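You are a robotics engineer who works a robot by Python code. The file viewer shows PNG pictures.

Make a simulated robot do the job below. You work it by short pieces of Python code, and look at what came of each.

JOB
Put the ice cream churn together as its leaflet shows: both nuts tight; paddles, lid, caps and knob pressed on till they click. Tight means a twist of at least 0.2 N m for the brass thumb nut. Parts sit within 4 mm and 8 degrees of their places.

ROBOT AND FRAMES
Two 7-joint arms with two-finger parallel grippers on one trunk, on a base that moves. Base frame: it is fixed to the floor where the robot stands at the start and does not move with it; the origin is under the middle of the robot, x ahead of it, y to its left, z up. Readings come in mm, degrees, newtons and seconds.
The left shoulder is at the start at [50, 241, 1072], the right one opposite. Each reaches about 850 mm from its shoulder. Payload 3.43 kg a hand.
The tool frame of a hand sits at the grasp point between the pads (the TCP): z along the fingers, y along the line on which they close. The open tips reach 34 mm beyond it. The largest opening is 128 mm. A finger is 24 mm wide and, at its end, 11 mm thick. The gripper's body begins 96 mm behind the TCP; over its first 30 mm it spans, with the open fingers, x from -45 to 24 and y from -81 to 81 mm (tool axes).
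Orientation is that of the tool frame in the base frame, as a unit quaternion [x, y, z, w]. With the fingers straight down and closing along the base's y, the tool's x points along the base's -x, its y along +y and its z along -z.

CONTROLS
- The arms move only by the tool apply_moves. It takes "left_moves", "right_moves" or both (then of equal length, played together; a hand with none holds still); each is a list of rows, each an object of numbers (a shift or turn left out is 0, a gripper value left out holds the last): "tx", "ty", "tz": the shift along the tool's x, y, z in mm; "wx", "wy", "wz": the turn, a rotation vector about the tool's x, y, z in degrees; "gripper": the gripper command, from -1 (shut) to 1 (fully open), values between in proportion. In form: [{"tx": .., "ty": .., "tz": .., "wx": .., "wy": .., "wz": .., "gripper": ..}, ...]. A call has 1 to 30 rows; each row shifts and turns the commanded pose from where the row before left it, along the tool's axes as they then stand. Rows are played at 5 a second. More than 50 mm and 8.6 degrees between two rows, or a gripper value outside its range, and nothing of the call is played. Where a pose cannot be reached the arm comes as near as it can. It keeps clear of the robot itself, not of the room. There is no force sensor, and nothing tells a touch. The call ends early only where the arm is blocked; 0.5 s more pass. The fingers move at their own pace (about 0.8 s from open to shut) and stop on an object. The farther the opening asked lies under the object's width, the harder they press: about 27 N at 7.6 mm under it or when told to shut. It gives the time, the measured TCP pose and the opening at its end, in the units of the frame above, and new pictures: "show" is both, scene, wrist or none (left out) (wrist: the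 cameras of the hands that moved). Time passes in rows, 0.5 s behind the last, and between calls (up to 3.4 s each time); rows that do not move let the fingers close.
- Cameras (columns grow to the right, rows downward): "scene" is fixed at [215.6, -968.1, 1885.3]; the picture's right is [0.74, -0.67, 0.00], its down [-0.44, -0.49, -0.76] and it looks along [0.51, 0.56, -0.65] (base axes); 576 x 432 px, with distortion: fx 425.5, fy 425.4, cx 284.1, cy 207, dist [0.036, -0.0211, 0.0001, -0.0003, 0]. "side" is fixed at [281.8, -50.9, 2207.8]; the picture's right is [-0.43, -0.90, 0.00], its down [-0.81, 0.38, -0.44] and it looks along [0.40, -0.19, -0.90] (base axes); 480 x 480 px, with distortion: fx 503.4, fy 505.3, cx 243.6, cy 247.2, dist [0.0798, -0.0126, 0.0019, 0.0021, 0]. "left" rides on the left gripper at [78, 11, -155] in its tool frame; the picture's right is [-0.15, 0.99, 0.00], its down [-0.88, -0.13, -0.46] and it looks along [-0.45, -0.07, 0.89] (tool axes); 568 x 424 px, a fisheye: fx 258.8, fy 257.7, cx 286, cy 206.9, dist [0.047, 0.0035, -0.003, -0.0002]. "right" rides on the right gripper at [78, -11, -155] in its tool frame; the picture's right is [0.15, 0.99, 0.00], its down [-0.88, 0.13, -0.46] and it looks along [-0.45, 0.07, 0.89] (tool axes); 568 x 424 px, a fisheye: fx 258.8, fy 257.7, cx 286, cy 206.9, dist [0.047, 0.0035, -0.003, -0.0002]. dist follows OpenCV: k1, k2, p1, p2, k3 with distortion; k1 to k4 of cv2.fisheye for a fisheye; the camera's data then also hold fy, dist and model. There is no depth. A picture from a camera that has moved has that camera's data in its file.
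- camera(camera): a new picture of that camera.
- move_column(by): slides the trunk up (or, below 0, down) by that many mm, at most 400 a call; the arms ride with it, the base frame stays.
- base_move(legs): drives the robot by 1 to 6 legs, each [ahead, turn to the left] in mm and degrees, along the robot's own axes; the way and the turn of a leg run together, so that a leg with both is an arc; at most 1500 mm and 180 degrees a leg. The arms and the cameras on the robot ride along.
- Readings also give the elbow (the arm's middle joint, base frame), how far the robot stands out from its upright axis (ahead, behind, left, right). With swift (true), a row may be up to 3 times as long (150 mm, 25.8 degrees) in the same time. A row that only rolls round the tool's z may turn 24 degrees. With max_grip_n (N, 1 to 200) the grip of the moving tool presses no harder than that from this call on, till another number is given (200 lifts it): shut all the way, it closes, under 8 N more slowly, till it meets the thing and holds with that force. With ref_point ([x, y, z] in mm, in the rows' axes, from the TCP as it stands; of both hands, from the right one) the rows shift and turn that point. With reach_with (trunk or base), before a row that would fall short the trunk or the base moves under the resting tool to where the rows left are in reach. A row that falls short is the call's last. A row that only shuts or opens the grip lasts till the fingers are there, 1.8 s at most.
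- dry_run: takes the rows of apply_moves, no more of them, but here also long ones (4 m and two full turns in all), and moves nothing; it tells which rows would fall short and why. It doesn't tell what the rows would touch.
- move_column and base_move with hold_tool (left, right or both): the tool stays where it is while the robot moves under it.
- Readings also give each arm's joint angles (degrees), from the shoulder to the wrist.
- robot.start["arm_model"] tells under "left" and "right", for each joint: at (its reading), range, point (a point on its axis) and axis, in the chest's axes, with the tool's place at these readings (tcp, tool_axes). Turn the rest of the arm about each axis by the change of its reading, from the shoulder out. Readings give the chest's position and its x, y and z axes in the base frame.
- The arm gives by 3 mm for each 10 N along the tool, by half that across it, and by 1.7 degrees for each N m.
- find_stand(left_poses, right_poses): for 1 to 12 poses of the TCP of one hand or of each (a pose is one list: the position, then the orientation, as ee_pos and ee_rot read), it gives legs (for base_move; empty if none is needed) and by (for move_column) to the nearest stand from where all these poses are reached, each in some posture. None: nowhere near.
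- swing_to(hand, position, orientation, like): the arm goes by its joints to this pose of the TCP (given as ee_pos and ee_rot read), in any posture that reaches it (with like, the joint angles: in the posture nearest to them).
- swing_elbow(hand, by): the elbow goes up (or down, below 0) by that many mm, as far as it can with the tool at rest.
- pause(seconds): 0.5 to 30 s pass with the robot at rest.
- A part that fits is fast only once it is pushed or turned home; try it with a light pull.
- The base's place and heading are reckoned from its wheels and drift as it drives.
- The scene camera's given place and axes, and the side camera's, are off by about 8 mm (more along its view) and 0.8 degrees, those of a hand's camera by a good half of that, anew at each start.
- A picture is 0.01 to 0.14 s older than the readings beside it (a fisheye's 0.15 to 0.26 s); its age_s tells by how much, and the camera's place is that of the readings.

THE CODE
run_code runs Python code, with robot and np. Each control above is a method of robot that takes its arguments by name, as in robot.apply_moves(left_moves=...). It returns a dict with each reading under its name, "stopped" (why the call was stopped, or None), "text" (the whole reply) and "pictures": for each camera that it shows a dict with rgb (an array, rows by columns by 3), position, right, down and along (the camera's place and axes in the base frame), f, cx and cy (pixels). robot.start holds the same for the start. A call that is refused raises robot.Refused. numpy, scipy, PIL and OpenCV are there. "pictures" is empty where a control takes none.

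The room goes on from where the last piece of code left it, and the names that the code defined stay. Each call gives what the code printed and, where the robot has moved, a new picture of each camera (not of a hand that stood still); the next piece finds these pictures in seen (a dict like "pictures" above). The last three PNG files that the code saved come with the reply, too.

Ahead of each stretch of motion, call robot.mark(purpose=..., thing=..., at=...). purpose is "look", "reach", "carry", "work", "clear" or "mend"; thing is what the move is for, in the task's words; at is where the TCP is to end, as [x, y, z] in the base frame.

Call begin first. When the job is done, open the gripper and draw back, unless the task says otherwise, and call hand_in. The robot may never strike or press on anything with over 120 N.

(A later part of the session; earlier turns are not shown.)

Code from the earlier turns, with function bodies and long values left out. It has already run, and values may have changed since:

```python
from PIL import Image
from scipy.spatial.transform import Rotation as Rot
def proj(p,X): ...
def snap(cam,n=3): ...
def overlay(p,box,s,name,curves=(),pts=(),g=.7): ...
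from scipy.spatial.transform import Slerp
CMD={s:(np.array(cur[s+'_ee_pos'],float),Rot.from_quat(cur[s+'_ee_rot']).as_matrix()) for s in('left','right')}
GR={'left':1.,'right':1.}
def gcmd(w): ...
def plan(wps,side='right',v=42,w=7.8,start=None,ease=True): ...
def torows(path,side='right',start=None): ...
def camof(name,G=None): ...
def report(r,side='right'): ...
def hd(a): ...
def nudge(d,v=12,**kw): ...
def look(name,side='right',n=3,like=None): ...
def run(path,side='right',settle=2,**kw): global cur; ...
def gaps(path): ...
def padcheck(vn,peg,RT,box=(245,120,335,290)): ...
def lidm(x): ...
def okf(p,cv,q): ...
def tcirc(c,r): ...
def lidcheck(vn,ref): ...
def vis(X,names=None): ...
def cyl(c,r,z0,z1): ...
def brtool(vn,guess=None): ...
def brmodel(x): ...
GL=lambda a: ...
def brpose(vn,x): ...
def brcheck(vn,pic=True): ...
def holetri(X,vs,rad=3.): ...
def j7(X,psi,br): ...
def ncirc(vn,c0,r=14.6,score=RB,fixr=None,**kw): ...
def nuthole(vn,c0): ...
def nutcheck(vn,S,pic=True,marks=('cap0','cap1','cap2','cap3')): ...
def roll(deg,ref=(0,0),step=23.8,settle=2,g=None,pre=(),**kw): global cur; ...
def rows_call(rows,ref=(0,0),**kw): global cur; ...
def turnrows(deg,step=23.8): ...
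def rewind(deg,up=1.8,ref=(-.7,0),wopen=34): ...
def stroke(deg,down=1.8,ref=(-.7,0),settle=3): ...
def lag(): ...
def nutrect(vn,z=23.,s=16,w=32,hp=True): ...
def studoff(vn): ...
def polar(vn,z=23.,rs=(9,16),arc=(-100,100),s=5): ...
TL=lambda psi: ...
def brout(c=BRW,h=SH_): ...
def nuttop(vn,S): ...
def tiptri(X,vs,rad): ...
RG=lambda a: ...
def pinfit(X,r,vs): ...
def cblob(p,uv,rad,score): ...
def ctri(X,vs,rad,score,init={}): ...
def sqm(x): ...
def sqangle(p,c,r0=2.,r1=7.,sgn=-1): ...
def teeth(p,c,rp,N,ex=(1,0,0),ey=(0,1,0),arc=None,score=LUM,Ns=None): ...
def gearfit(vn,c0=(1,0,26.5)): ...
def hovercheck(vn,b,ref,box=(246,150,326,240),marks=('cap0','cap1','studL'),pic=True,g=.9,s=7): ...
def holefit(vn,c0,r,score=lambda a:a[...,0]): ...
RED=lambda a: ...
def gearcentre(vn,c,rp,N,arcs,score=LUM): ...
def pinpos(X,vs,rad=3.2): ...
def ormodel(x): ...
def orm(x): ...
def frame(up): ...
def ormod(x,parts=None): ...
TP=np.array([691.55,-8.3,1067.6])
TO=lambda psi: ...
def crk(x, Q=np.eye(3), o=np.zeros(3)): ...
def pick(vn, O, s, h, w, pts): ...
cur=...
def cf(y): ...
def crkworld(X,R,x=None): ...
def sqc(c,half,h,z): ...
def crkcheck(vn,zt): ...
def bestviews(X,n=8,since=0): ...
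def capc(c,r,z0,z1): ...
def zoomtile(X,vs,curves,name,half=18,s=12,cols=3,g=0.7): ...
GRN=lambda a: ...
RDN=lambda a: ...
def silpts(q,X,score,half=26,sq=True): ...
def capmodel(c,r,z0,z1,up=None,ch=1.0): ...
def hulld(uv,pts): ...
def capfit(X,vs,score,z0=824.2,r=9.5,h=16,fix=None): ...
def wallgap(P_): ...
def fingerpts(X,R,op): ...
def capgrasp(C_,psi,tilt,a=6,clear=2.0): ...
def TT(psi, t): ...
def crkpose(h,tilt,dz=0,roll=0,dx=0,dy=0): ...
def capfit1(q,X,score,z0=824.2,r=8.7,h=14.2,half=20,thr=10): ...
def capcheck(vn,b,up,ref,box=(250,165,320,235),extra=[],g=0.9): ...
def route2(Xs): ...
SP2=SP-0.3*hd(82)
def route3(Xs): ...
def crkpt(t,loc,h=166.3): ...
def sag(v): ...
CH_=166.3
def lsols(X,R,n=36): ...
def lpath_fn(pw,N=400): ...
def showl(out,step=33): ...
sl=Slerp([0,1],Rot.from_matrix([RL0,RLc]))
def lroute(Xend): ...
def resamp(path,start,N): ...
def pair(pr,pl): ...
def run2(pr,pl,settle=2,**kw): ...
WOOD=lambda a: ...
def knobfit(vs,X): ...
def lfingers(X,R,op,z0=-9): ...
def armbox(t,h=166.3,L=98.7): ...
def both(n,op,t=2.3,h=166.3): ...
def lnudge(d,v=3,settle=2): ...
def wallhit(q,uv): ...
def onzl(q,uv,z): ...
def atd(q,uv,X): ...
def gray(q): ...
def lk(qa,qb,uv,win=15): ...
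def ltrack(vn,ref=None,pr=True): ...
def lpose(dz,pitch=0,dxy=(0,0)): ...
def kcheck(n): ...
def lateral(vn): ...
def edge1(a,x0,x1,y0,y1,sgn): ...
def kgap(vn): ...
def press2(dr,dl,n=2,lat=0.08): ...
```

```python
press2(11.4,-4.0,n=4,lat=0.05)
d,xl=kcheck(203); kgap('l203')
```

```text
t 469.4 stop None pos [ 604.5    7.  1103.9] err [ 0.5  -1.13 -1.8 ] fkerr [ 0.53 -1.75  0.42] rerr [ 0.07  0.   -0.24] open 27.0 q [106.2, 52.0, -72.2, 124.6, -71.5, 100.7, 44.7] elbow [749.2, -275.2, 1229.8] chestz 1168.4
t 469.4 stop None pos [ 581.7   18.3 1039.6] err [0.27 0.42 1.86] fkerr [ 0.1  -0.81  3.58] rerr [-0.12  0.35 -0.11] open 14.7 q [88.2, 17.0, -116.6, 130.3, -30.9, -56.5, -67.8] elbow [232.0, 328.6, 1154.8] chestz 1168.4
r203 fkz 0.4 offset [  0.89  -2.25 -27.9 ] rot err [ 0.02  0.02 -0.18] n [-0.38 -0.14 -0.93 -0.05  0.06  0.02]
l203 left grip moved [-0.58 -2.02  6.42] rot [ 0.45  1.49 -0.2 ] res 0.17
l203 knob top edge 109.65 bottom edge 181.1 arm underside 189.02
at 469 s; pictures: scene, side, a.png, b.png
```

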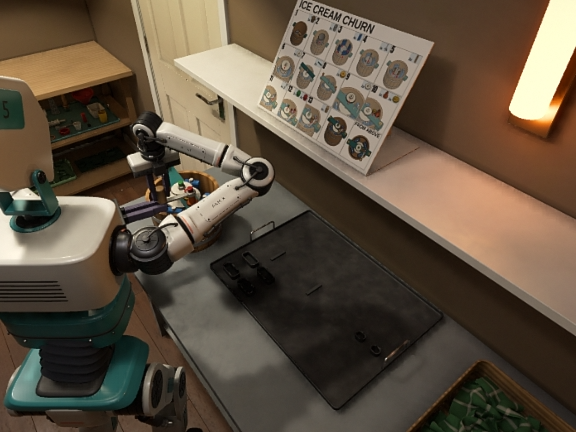

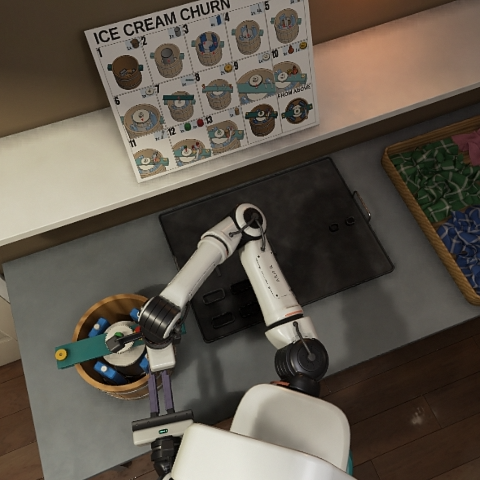

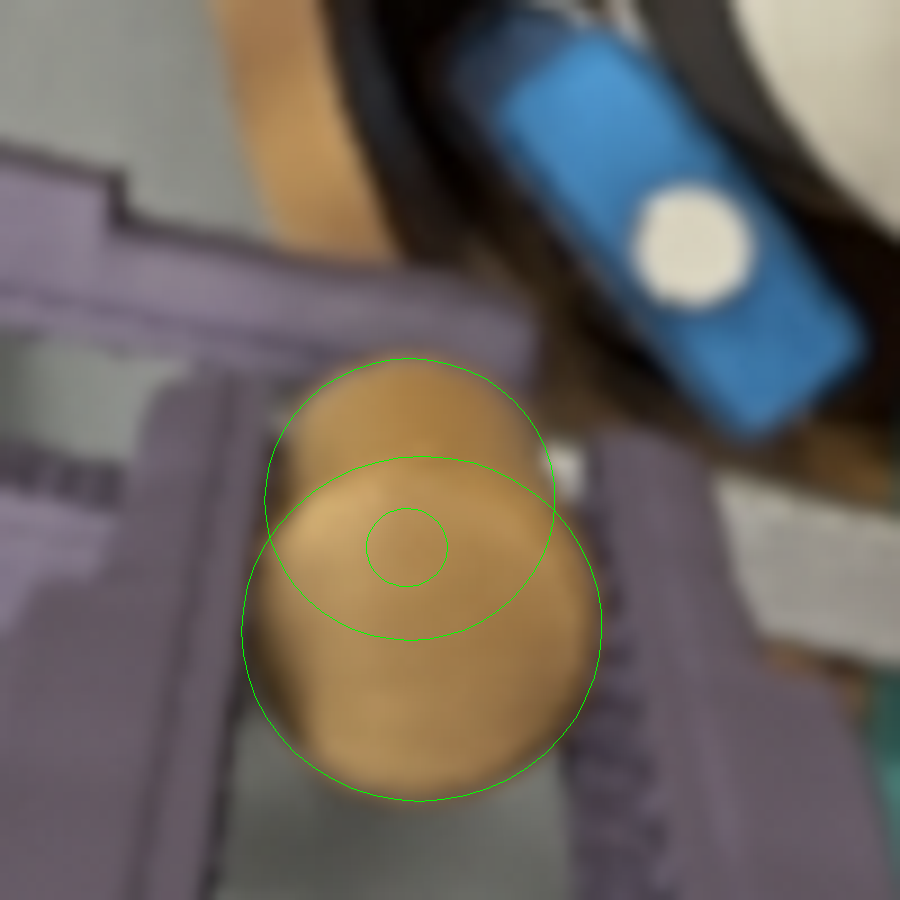

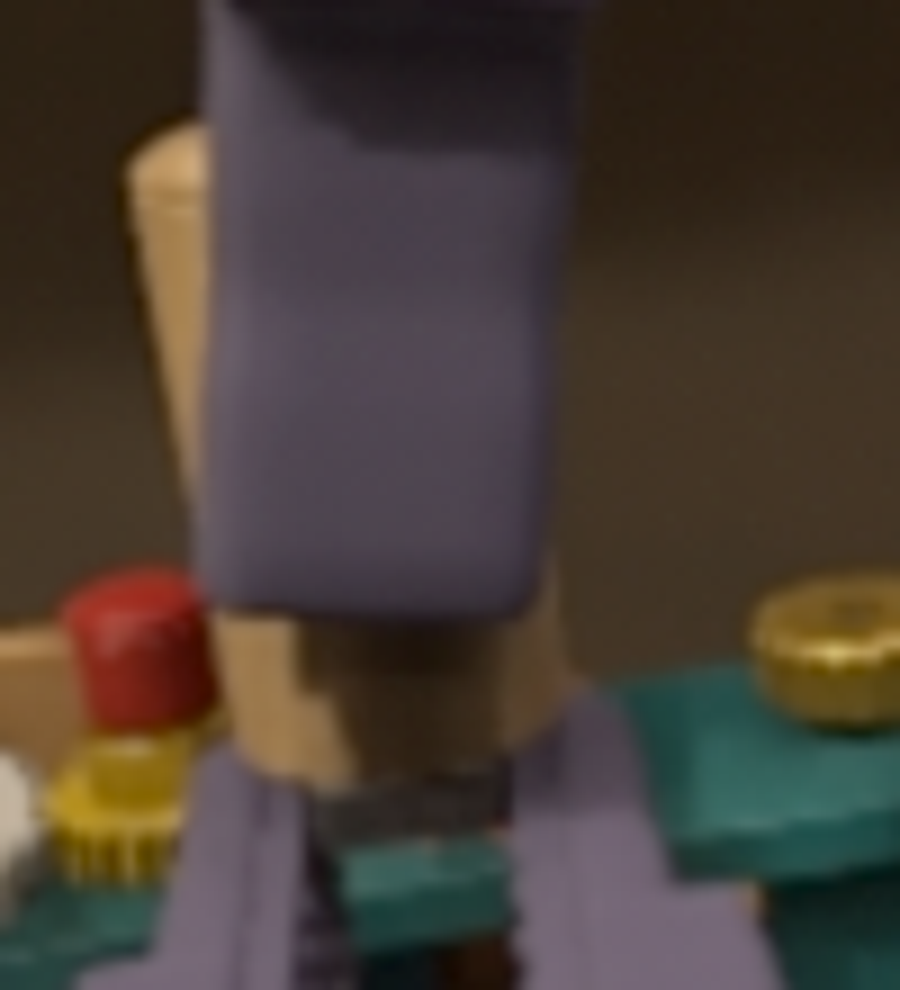

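```python
press2(0,-3.0,n=2)
d,xl=kcheck(204); kgap('l204')
```

```text
t 470.3 stop None pos [ 603.9    6.2 1102.7] err [-0.1  -1.93 -3.  ] fkerr [ 0.63 -1.66 -0.86] rerr [-0.03 -0.23 -0.26] open 27.0 q [106.2, 51.9, -72.4, 124.8, -71.8, 100.7, 44.9] elbow [749.2, -275.2, 1229.8] chestz 1168.5
t 470.3 stop None pos [ 581.7   18.3 1038.8] err [0.27 0.42 4.06] fkerr [ 0.65 -0.11  5.35] rerr [-0.09 -0.15 -0.19] open 14.7 q [87.5, 17.1, -116.7, 129.9, -32.1, -56.5, -67.6] elbow [232.7, 328.4, 1147.3] chestz 1168.5
r204 fkz -0.9 offset [  0.66  -2.33 -28.88] rot err [-0.02 -0.22 -0.22] n [-0.43 -0.2  -0.46 -0.03  0.04  0.05]
l204 left grip moved [-0.6  -1.88  4.86] rot [ 0.42  0.84 -0.29] res 0.18
l204 knob top edge 109.53 bottom edge 181.23 arm underside 188.69
at 470 s; pictures: scene, side, a.png, b.png
```

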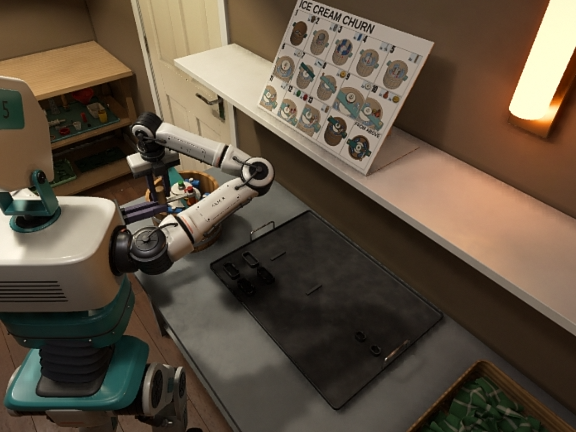

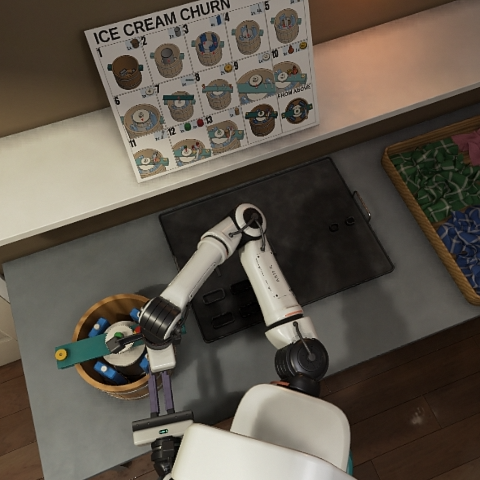

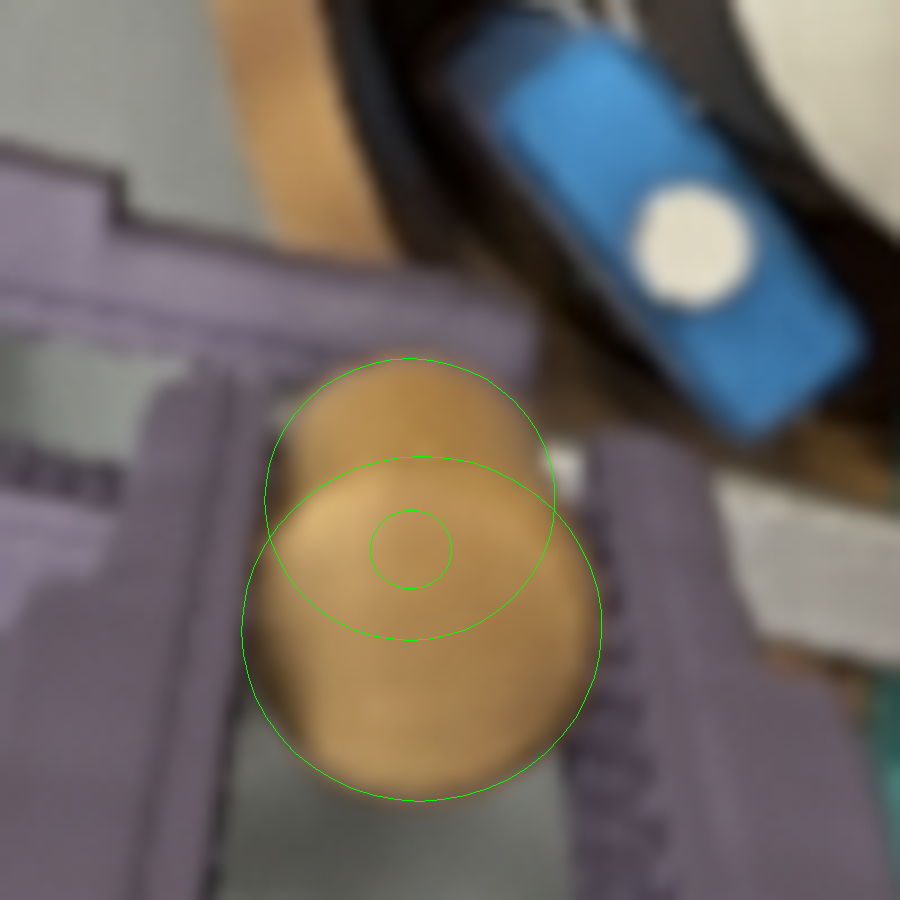

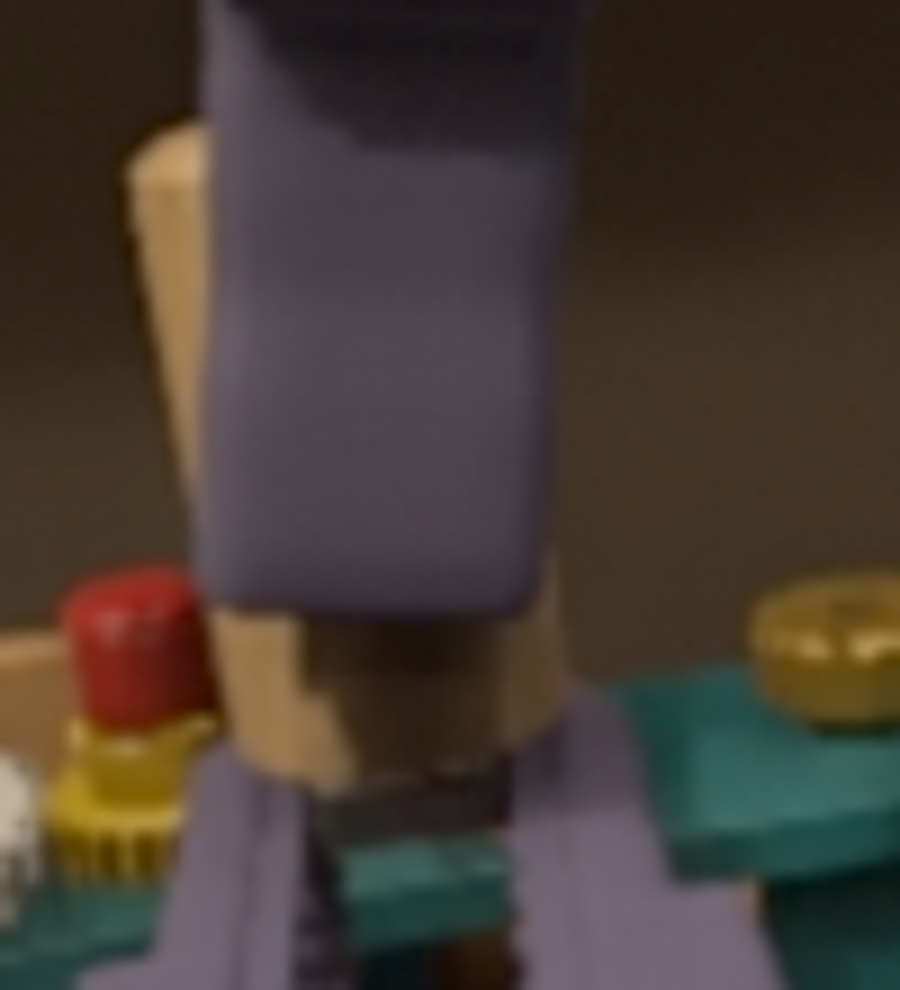

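```python
robot.mark(purpose='clear',thing='knob',at=[float(v) for v in CMD['right'][0]+np.array([0,0,45.])])
X0,R0=CMD['right']; XL0,RL0=CMD['left']
run2([(X0+np.array([0,0,-1.6]),R0,-1)],[(XL0+np.array([0,0,2.4]),RL0,-1)],settle=1)
r=robot.apply_moves(right_moves=[{'gripper':gcmd(46)}]); GR['right']=gcmd(46); cur.update(r); report(r)
xl=ltrack(snap('left',3))
if 1.0<xl[2]<6.5:
    nudge([0,-4,48],v=20)
d,xl=kcheck(205); kgap('l205')
p=camof('r205')
overlay(p,(250,120,410,240),6,'a.png',curves=capc(TP,9,1056,1070),g=0.9)
```

```text
t 471.0 stop None pos [ 603.9    6.4 1102.3] err [-0.1  -1.73 -1.8 ] fkerr [-0.01 -1.62 -2.28] rerr [-0.2  -0.39 -0.12] open 27.0 q [105.8, 51.9, -72.5, 125.1, -72.1, 100.5, 44.8] elbow [750.8, -277.1, 1233.3] chestz 1171.7
t 471.0 stop None pos [ 581.8   18.2 1038.3] err [0.37 0.32 1.16] fkerr [ 0.76 -0.01 -0.22] rerr [-0.27 -0.29 -0.19] open 14.7 q [87.7, 16.6, -117.6, 129.6, -32.8, -57.2, -66.6] elbow [233.7, 332.6, 1150.9] chestz 1171.7
t 471.9 stop None pos [ 603.6    5.8 1102.2] err [-0.4  -2.33 -1.9 ] fkerr [ 0.1  -1.9  -2.76] rerr [-0.15  0.27 -0.21] open 46.1 q [105.5, 52.2, -72.4, 124.8, -71.7, 100.3, 44.4] elbow [750.7, -275.8, 1231.7] chestz 1171.6
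 left grip moved [-0.23 -1.61  3.68] rot [ 0.24  0.54 -0.1 ] res 0.21
t 473.0 stop None pos [ 602.1    0.9 1151.7] err [-1.9  -3.23 -0.4 ] fkerr [-0.72 -3.62 -1.33] rerr [-0.31  0.28 -0.22] open 46.1 q [110.6, 50.1, -68.9, 119.6, -65.9, 105.8, 44.3] elbow [748.8, -271.8, 1253.6] chestz 1171.6
r205 fkz -1.3 offset [-1.21 -8.09 18.53] rot err [-0.19  0.36 -0.09] n [-0.6  -0.04 -0.43 -0.02  0.04  0.01]
l205 left grip moved [-0.54 -1.88  3.9 ] rot [ 0.23  0.6  -0.05] res 0.19
l205 knob top edge 109.59 bottom edge 181.16 arm underside 188.61
at 473 s; pictures: scene, right, left, side, b.png, a.png
```

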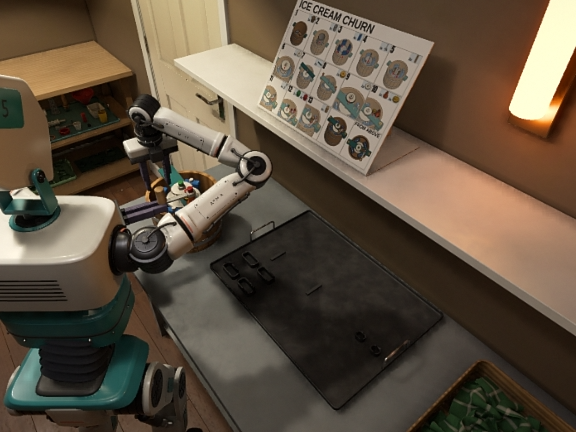

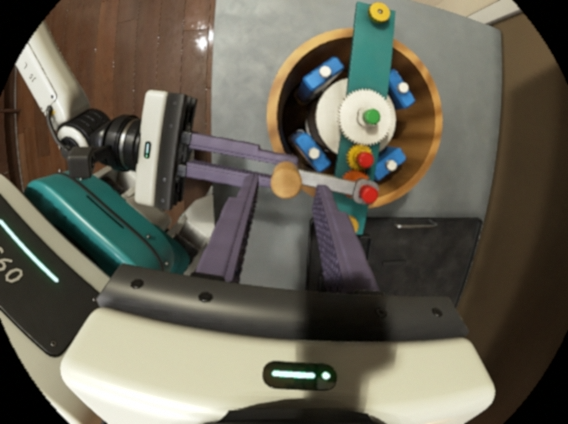

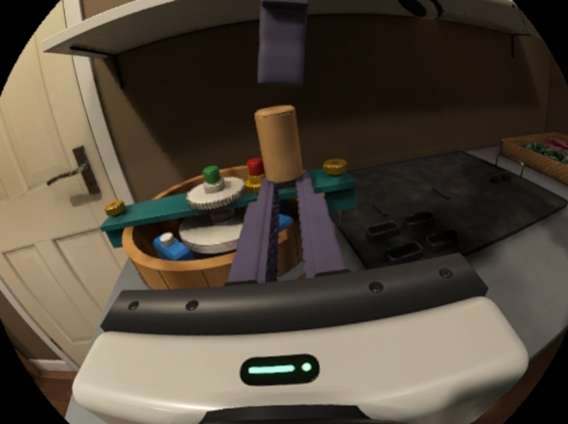

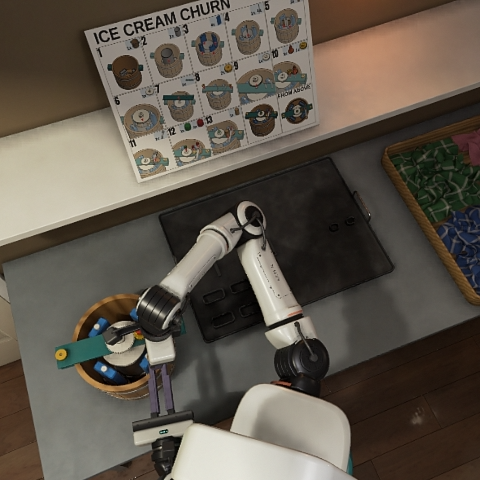

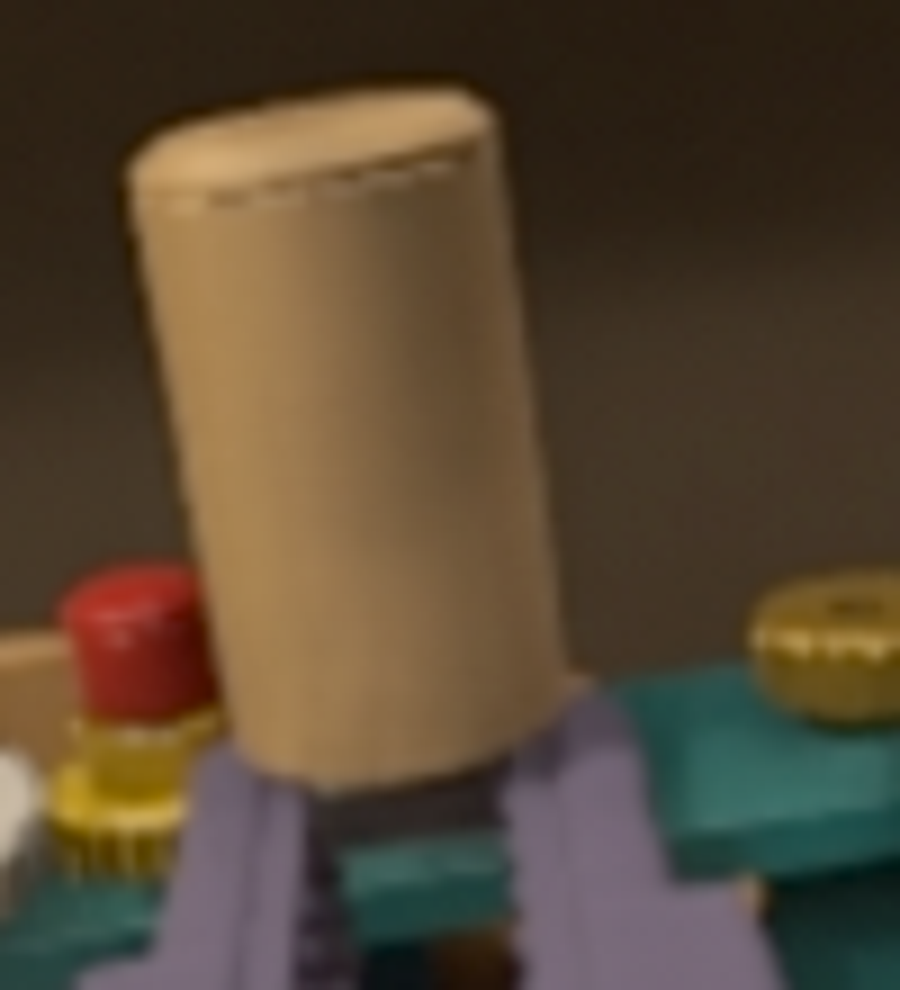

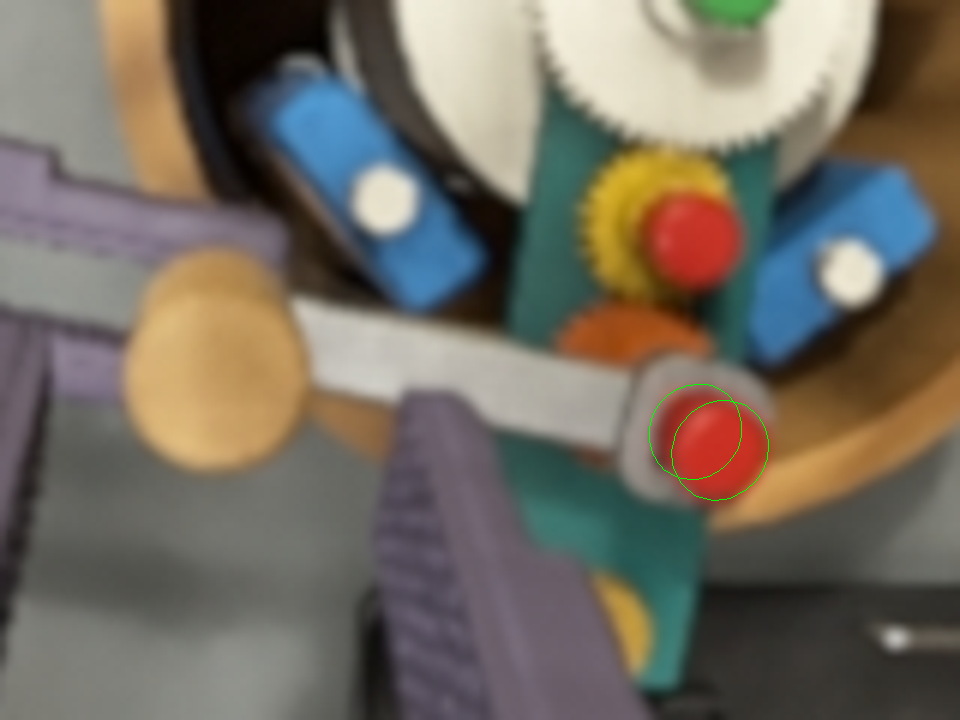

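```python
robot.mark(purpose='clear',thing='crank',at=[float(v) for v in CMD['left'][0]+40*hd(CH_)])
run(plan([lpose(-2.4,-0.7)],side='left',v=1.5),side='left')
xl=ltrack(snap('left',3))
```

```text
t 474.1 stop None pos [ 580.8   18.4 1033.8] err [-0.74  0.55 -0.65] fkerr [-0.06 -0.58 -0.33] rerr [-0.38 -0.55 -0.03] open 14.7 q [86.4, 16.6, -118.0, 129.1, -35.1, -57.6, -66.2] elbow [236.4, 329.3, 1142.2] chestz 1171.6
 left grip moved [-0.31 -1.48  1.9 ] rot [ 0.05 -0.13 -0.08] res 0.14
at 474 s; pictures: scene, left, side
```

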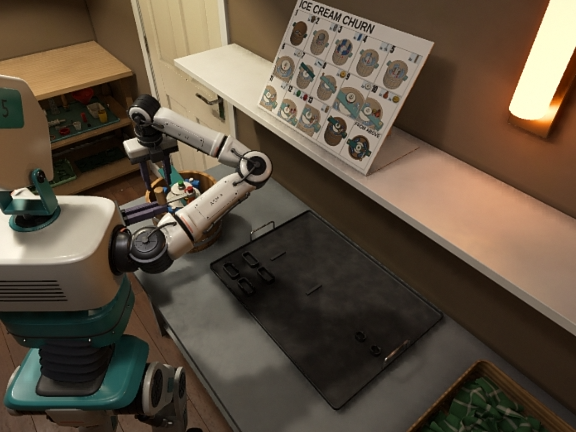

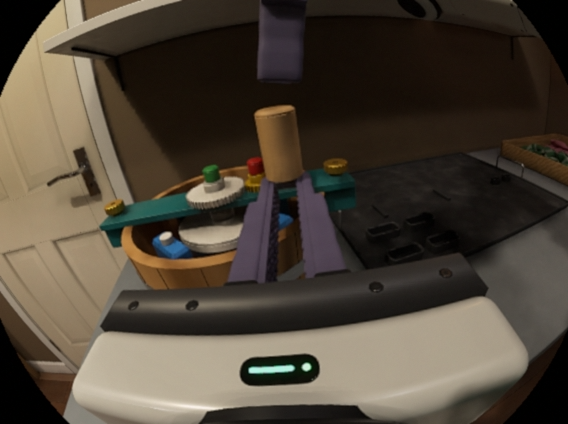

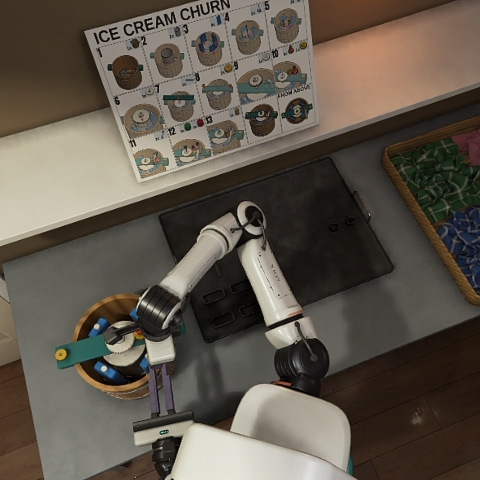

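```python
lnudge([0,0,-1.0],v=2,settle=1)
xl=ltrack(snap('left',3))
r=robot.apply_moves(left_moves=[{'gripper':gcmd(36)}]); GR['left']=gcmd(36); cur.update(r); report(r,'left')
d,xl=kcheck(206); kgap('l206')
```

```text
t 474.7 stop None pos [ 581.4   17.1 1032.9] err [-0.14 -0.75 -0.55] fkerr [-0.01 -0.88 -0.59] rerr [-0.39 -0.63 -0.02] open 14.7 q [86.1, 16.6, -118.1, 128.9, -35.6, -57.5, -66.1] elbow [234.7, 327.1, 1137.2] chestz 1171.6
 left grip moved [ 0.05 -1.14  1.54] rot [ 0.07 -0.22 -0.26] res 0.13
t 475.5 stop None pos [ 581.    17.1 1033.6] err [-0.54 -0.75  0.15] fkerr [ 0.02 -0.69 -1.21] rerr [-0.39  0.1  -0.11] open 35.8 q [86.5, 16.6, -118.0, 129.1, -34.5, -57.3, -66.2] elbow [231.9, 328.0, 1144.4] chestz 1171.6
r206 fkz -1.3 offset [-0.57 -8.24 18.62] rot err [-0.22  0.32 -0.1 ] n [-0.17 -0.18 -0.14 -0.03  0.01  0.02]
l206 left grip moved [-0.57 -1.34 -0.87] rot [-0.08  0.48 -0.04] res 0.14
l206 knob top edge 107.79 bottom edge 180.6 arm underside 186.83
at 476 s; pictures: scene, left, side, a.png, b.png
```

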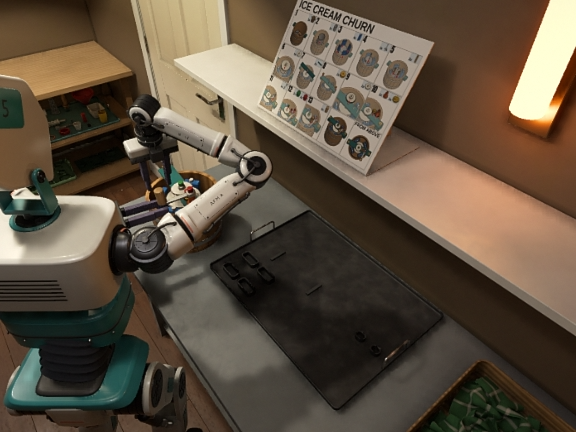

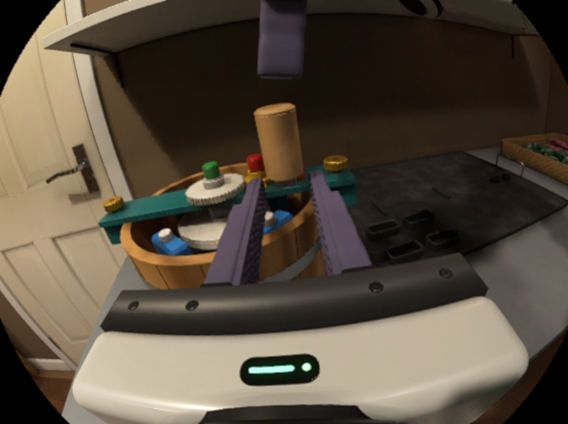

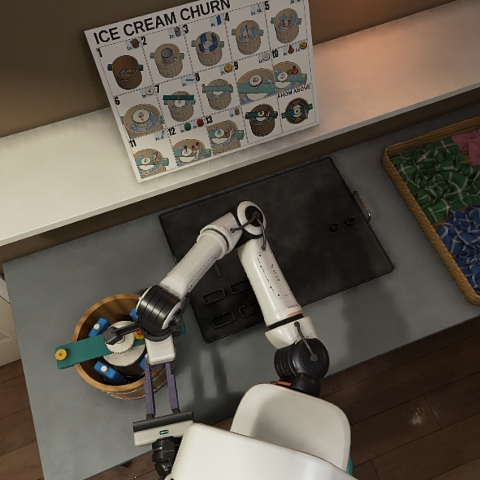

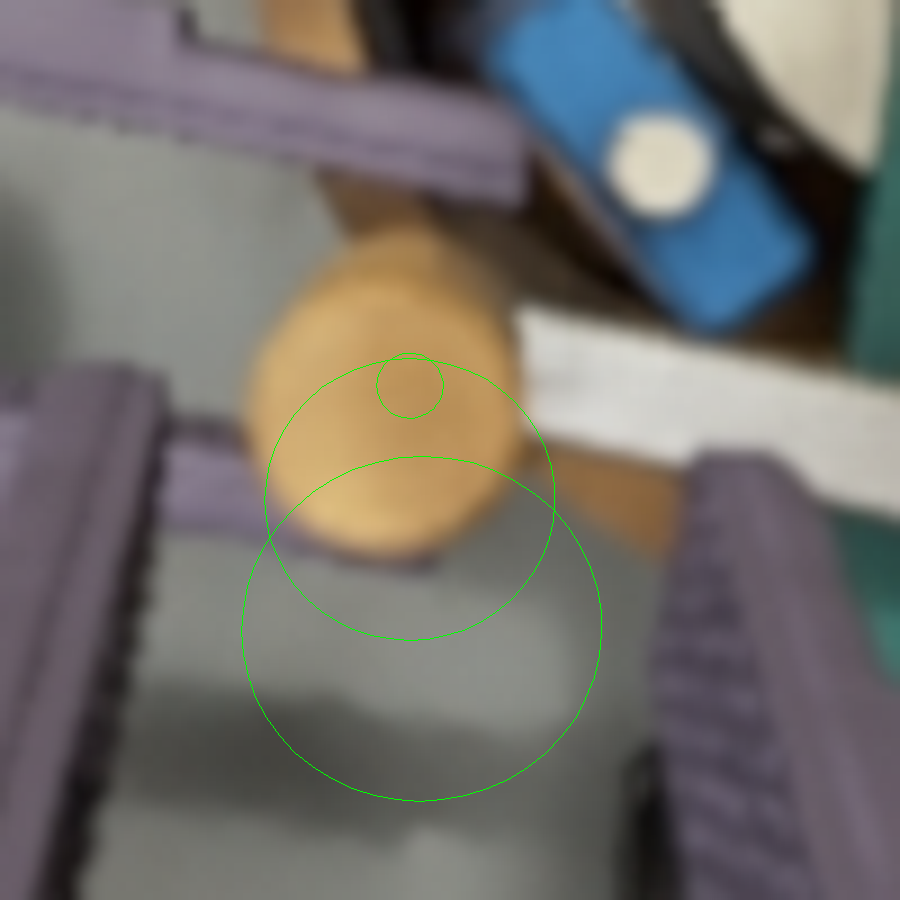

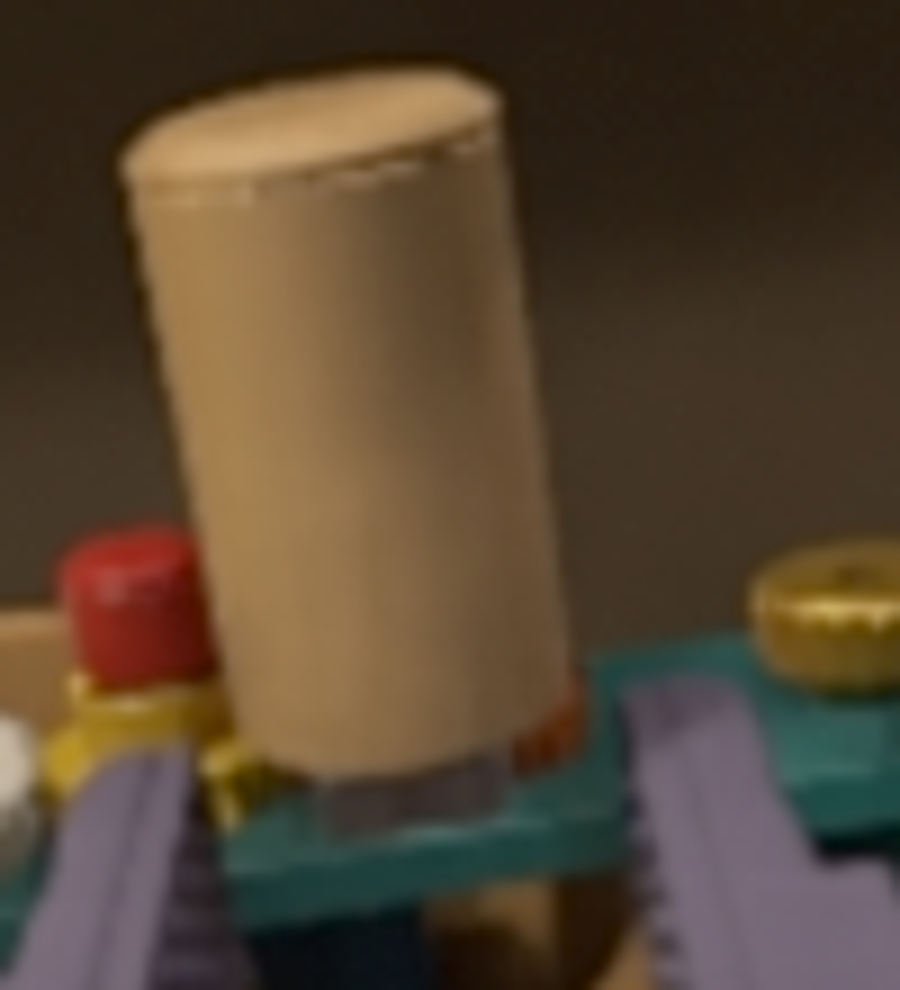

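```python
def cen(vn,X,rad=10):
    q=camof(vn); a=np.asarray(q['rgb'],float); u=np.ravel(proj(q,X))
    s=np.clip(a[...,0]-1.35*a[...,1]-25,0,None); s=np.minimum(s,35)
    yy,xx=np.mgrid[:a.shape[0],:a.shape[1]]
    m=(np.hypot(xx-u[0],yy-u[1])<rad)*s
    return np.array([(m*xx).sum(),(m*yy).sum()])/m.sum(),u
Ct=np.array([TP[0],TP[1],1064.]); Cs=np.array([SP2[0],SP2[1],1032.])
for v in ['r190','r192','r193','r194','r195','r198','r201','r202','r203','r204','r205','r206']:
    a,ua=cen(v,Ct,11.5); b,ub=cen(v,Cs,9.5)
    print(v,'tall',np.round(a,2),'res',np.round(a-ua,2),'short res',np.round(b-ub,2),'diff',np.round(a-ua-b+ub,2))
zoomtile(Ct,['r193','r194','r203','r205','r206','r201'],capc(TP,9,1056,1070),'a.png',half=20,s=11,g=0.9)
```

```text
r190 tall [374.97 181.58] res [0.78 0.62] short res [0.74 0.23] diff [0.04 0.39]
r192 tall [374.61 181.53] res [0.68 0.63] short res [0.78 0.21] diff [-0.1   0.43]
r193 tall [374.6  181.51] res [0.72 0.6 ] short res [0.73 0.18] diff [-0.01  0.42]
r194 tall [374.6  181.76] res [0.73 0.78] short res [0.75 0.29] diff [-0.01  0.49]
r195 tall [370.13 205.54] res [0.39 0.63] short res [0.46 0.28] diff [-0.07  0.35]
r198 tall [380.95 210.41] res [0.43 0.64] short res [0.33 0.19] diff [0.1  0.45]
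r201 tall [382.84 212.55] res [0.3  0.37] short res [0.25 0.04] diff [0.05 0.33]
r202 tall [382.78 212.96] res [0.3  0.43] short res [0.38 0.06] diff [-0.08  0.37]
r203 tall [381.9  211.93] res [0.57 0.44] short res [0.35 0.09] diff [0.22 0.35]
r204 tall [382.24 211.93] res [0.37 0.4 ] short res [0.29 0.13] diff [0.08 0.27]
r205 tall [368.58 193.88] res [0.71 0.55] short res [0.62 0.31] diff [0.1  0.24]
r206 tall [367.89 193.78] res [0.65 0.64] short res [0.46 0.38] diff [0.18 0.26]
at 476 s; pictures: a.png
```

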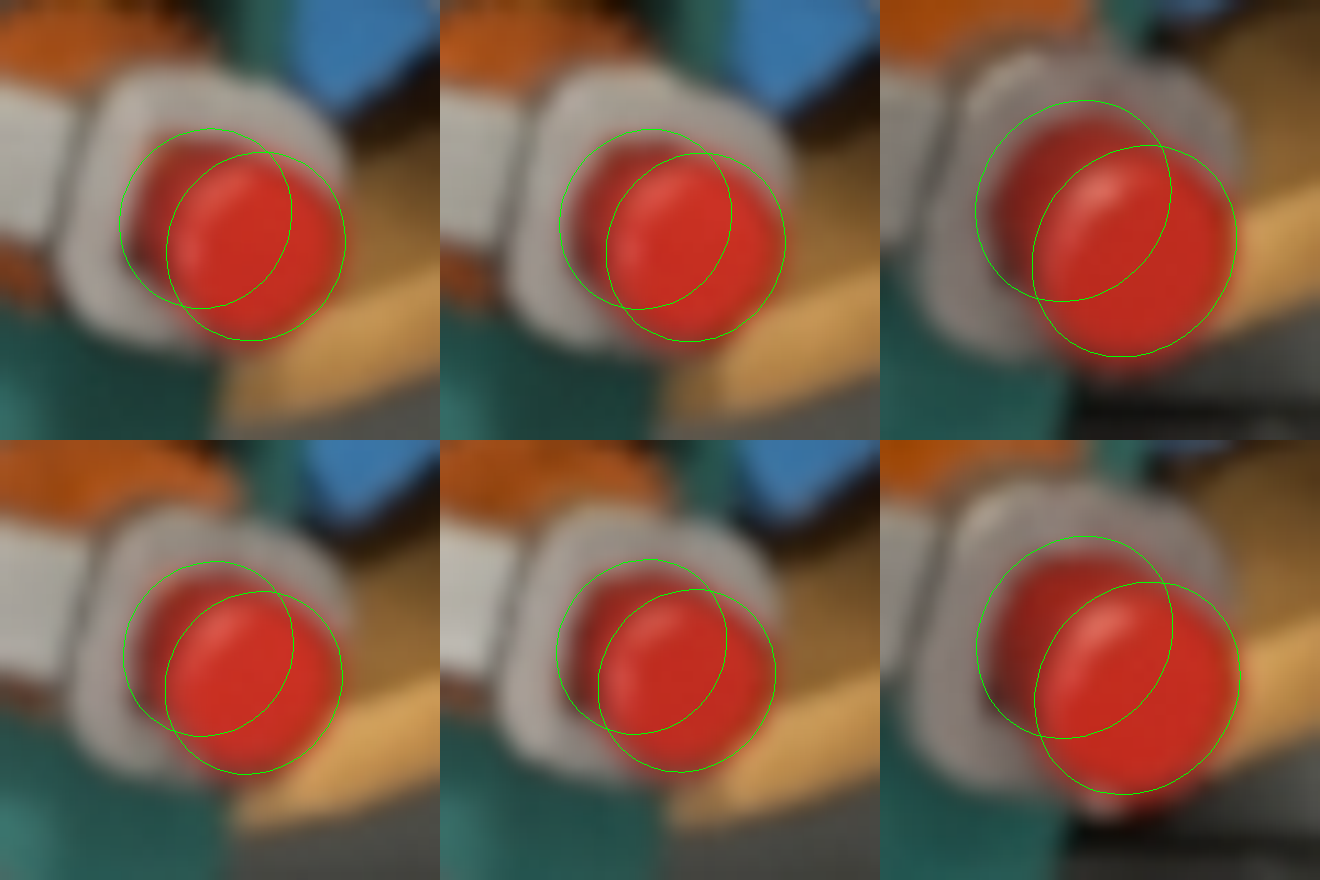

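```python
X0,R0=CMD['right']; XL0,RL0=CMD['left']
slb=Slerp([0,1],Rot.from_matrix([RL0,sl(0.6).as_matrix()]))
pl=plan([(XL0+38*hd(CH_)+np.array([0,0,1.]),RL0,38),(np.array([520,48,1060.]),slb(0.3).as_matrix(),70),(np.array([478,98,1130.]),slb(1).as_matrix(),128)],side='left',v=30)
pr=plan([(X0+np.array([25,-25,10.]),R0,50),(np.array([700,-110,1140.]),R0,90),(np.array([752,-200,1075.]),R0,128)],v=36)
gaps(pr)
pr,pl=pair(pr,pl); print(len(pr))
print(robot.dry_run(left_moves=torows(pl,'left'),right_moves=torows(pr,'right'))['text'][:300])
KT=np.array([603.5,11.5,1096.])
for (X,R,g),(XL,RL_,gl) in zip(pr,pl):
    op=(g+1)*64; opl=(gl+1)*64
    fp=fingerpts(X,R,op); fl=fingerpts(XL,RL_,opl)
    print(np.round(X),round(op),'low',round(fp[:,2].min()),'min r to tall cap',round(np.linalg.norm((fp-TP)[:,:2],axis=1).min()),'|',np.round(XL),round(opl),'d knob',round(np.linalg.norm((fl-KT)[:,:2],axis=1).min()),'low',round(fl[:,2].min()))
```

```text
rows 9 shelf/wall gaps: hand 52 wrist 62
10
every row is in reach
[ 616.   -8. 1159.] 48 low 1123 min r to tall cap 33 | [ 565.   21. 1034.] 37 d knob 19 low 1021
[ 636.  -29. 1161.] 55 low 1125 min r to tall cap 17 | [ 541.   29. 1035.] 41 d knob 36 low 1022
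[ 657.  -53. 1158.] 65 low 1122 min r to tall cap 31 | [ 530.   38. 1045.] 55 d knob 50 low 1027
[ 676.  -76. 1152.] 75 low 1116 min r to tall cap 61 | [ 521.   47. 1059.] 69 d knob 62 low 1035
[ 693. -100. 1144.] 86 low 1108 min r to tall cap 76 | [ 512.   56. 1071.] 80 d knob 72 low 1041
[ 710. -125. 1133.] 96 low 1097 min r to tall cap 94 | [ 503.   66. 1083.] 91 d knob 82 low 1047
[ 724. -148. 1120.] 106 low 1083 min r to tall cap 114 | [ 495.   75. 1096.] 102 d knob 89 low 1054
[ 737. -171. 1102.] 115 low 1066 min r to tall cap 134 | [ 487.   84. 1110.] 112 d knob 96 low 1060
[ 748. -191. 1084.] 124 low 1048 min r to tall cap 153 | [ 481.   94. 1124.] 123 d knob 102 low 1068
[ 752. -200. 1075.] 128 low 1039 min r to tall cap 161 | [ 478.   98. 1130.] 128 d knob 104 low 1072
at 476 s; pictures: scene, side
```

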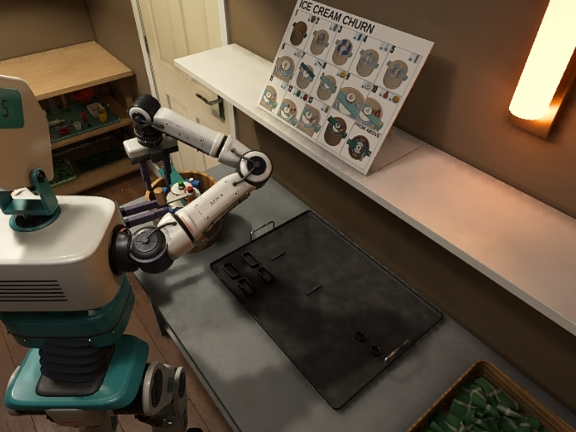

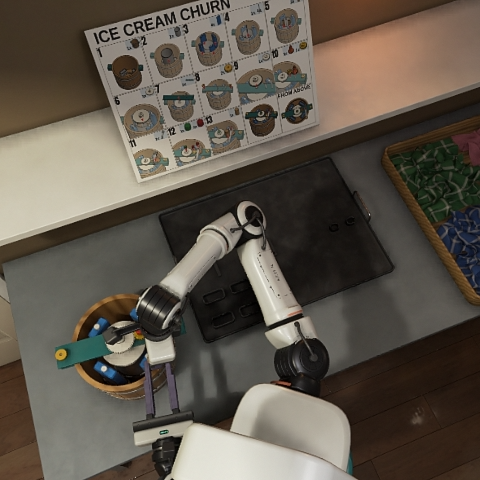

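```python
robot.mark(purpose='clear',thing='ice cream churn',at=[float(v) for v in pr[-1][0]])
r=run2(pr,pl,settle=3)
look('r207',n=5); look('l207',side='left',n=5)
def big(q,box,s,name,g=0.8): return overlay(q,box,s,name,curves=[],g=g)
ql=camof('l207'); qr=camof('r207')
u=np.ravel(proj(ql,np.array([670,40,1030.]))).astype(int); print(u)
big(ql,(max(u[0]-120,0),max(u[1]-100,0),u[0]+120,u[1]+100),4.5,'a.png')
sc_=snap('scene',6); sd_=snap('side',6)
Image.fromarray(np.clip(sc_['rgb'],0,255).astype(np.uint8)).crop((135,155,235,255)).resize((1000,1000),Image.BICUBIC).save('b.png')
Image.fromarray(np.clip(sd_['rgb'],0,255).astype(np.uint8)).crop((45,280,200,410)).resize((1085,910),Image.BICUBIC).save('c.png')
```

```text
t 478.2 stop None pos [ 751.5 -200.5 1074.4] err [-0.5 -0.5 -0.6] fkerr [ 0.03 -0.13 -0.64] rerr [-0.07  0.16 -0.06] open 128.3 q [101.8, 99.8, -71.8, 122.7, -73.2, 105.0, -5.5] elbow [654.8, -499.1, 1171.4] chestz 1171.1
t 478.2 stop None pos [ 478.6   98.2 1129.8] err [ 0.6  0.2 -0.2] fkerr [1.01 0.39 0.83] rerr [0.22 0.1  0.06] open 128.1 q [120.0, 48.9, -107.1, 125.9, -37.4, 29.5, -68.7] elbow [50.4, 347.0, 1275.9] chestz 1171.1
[238 173]
at 478 s; pictures: scene, right, left, side, a.png, b.png, c.png
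```

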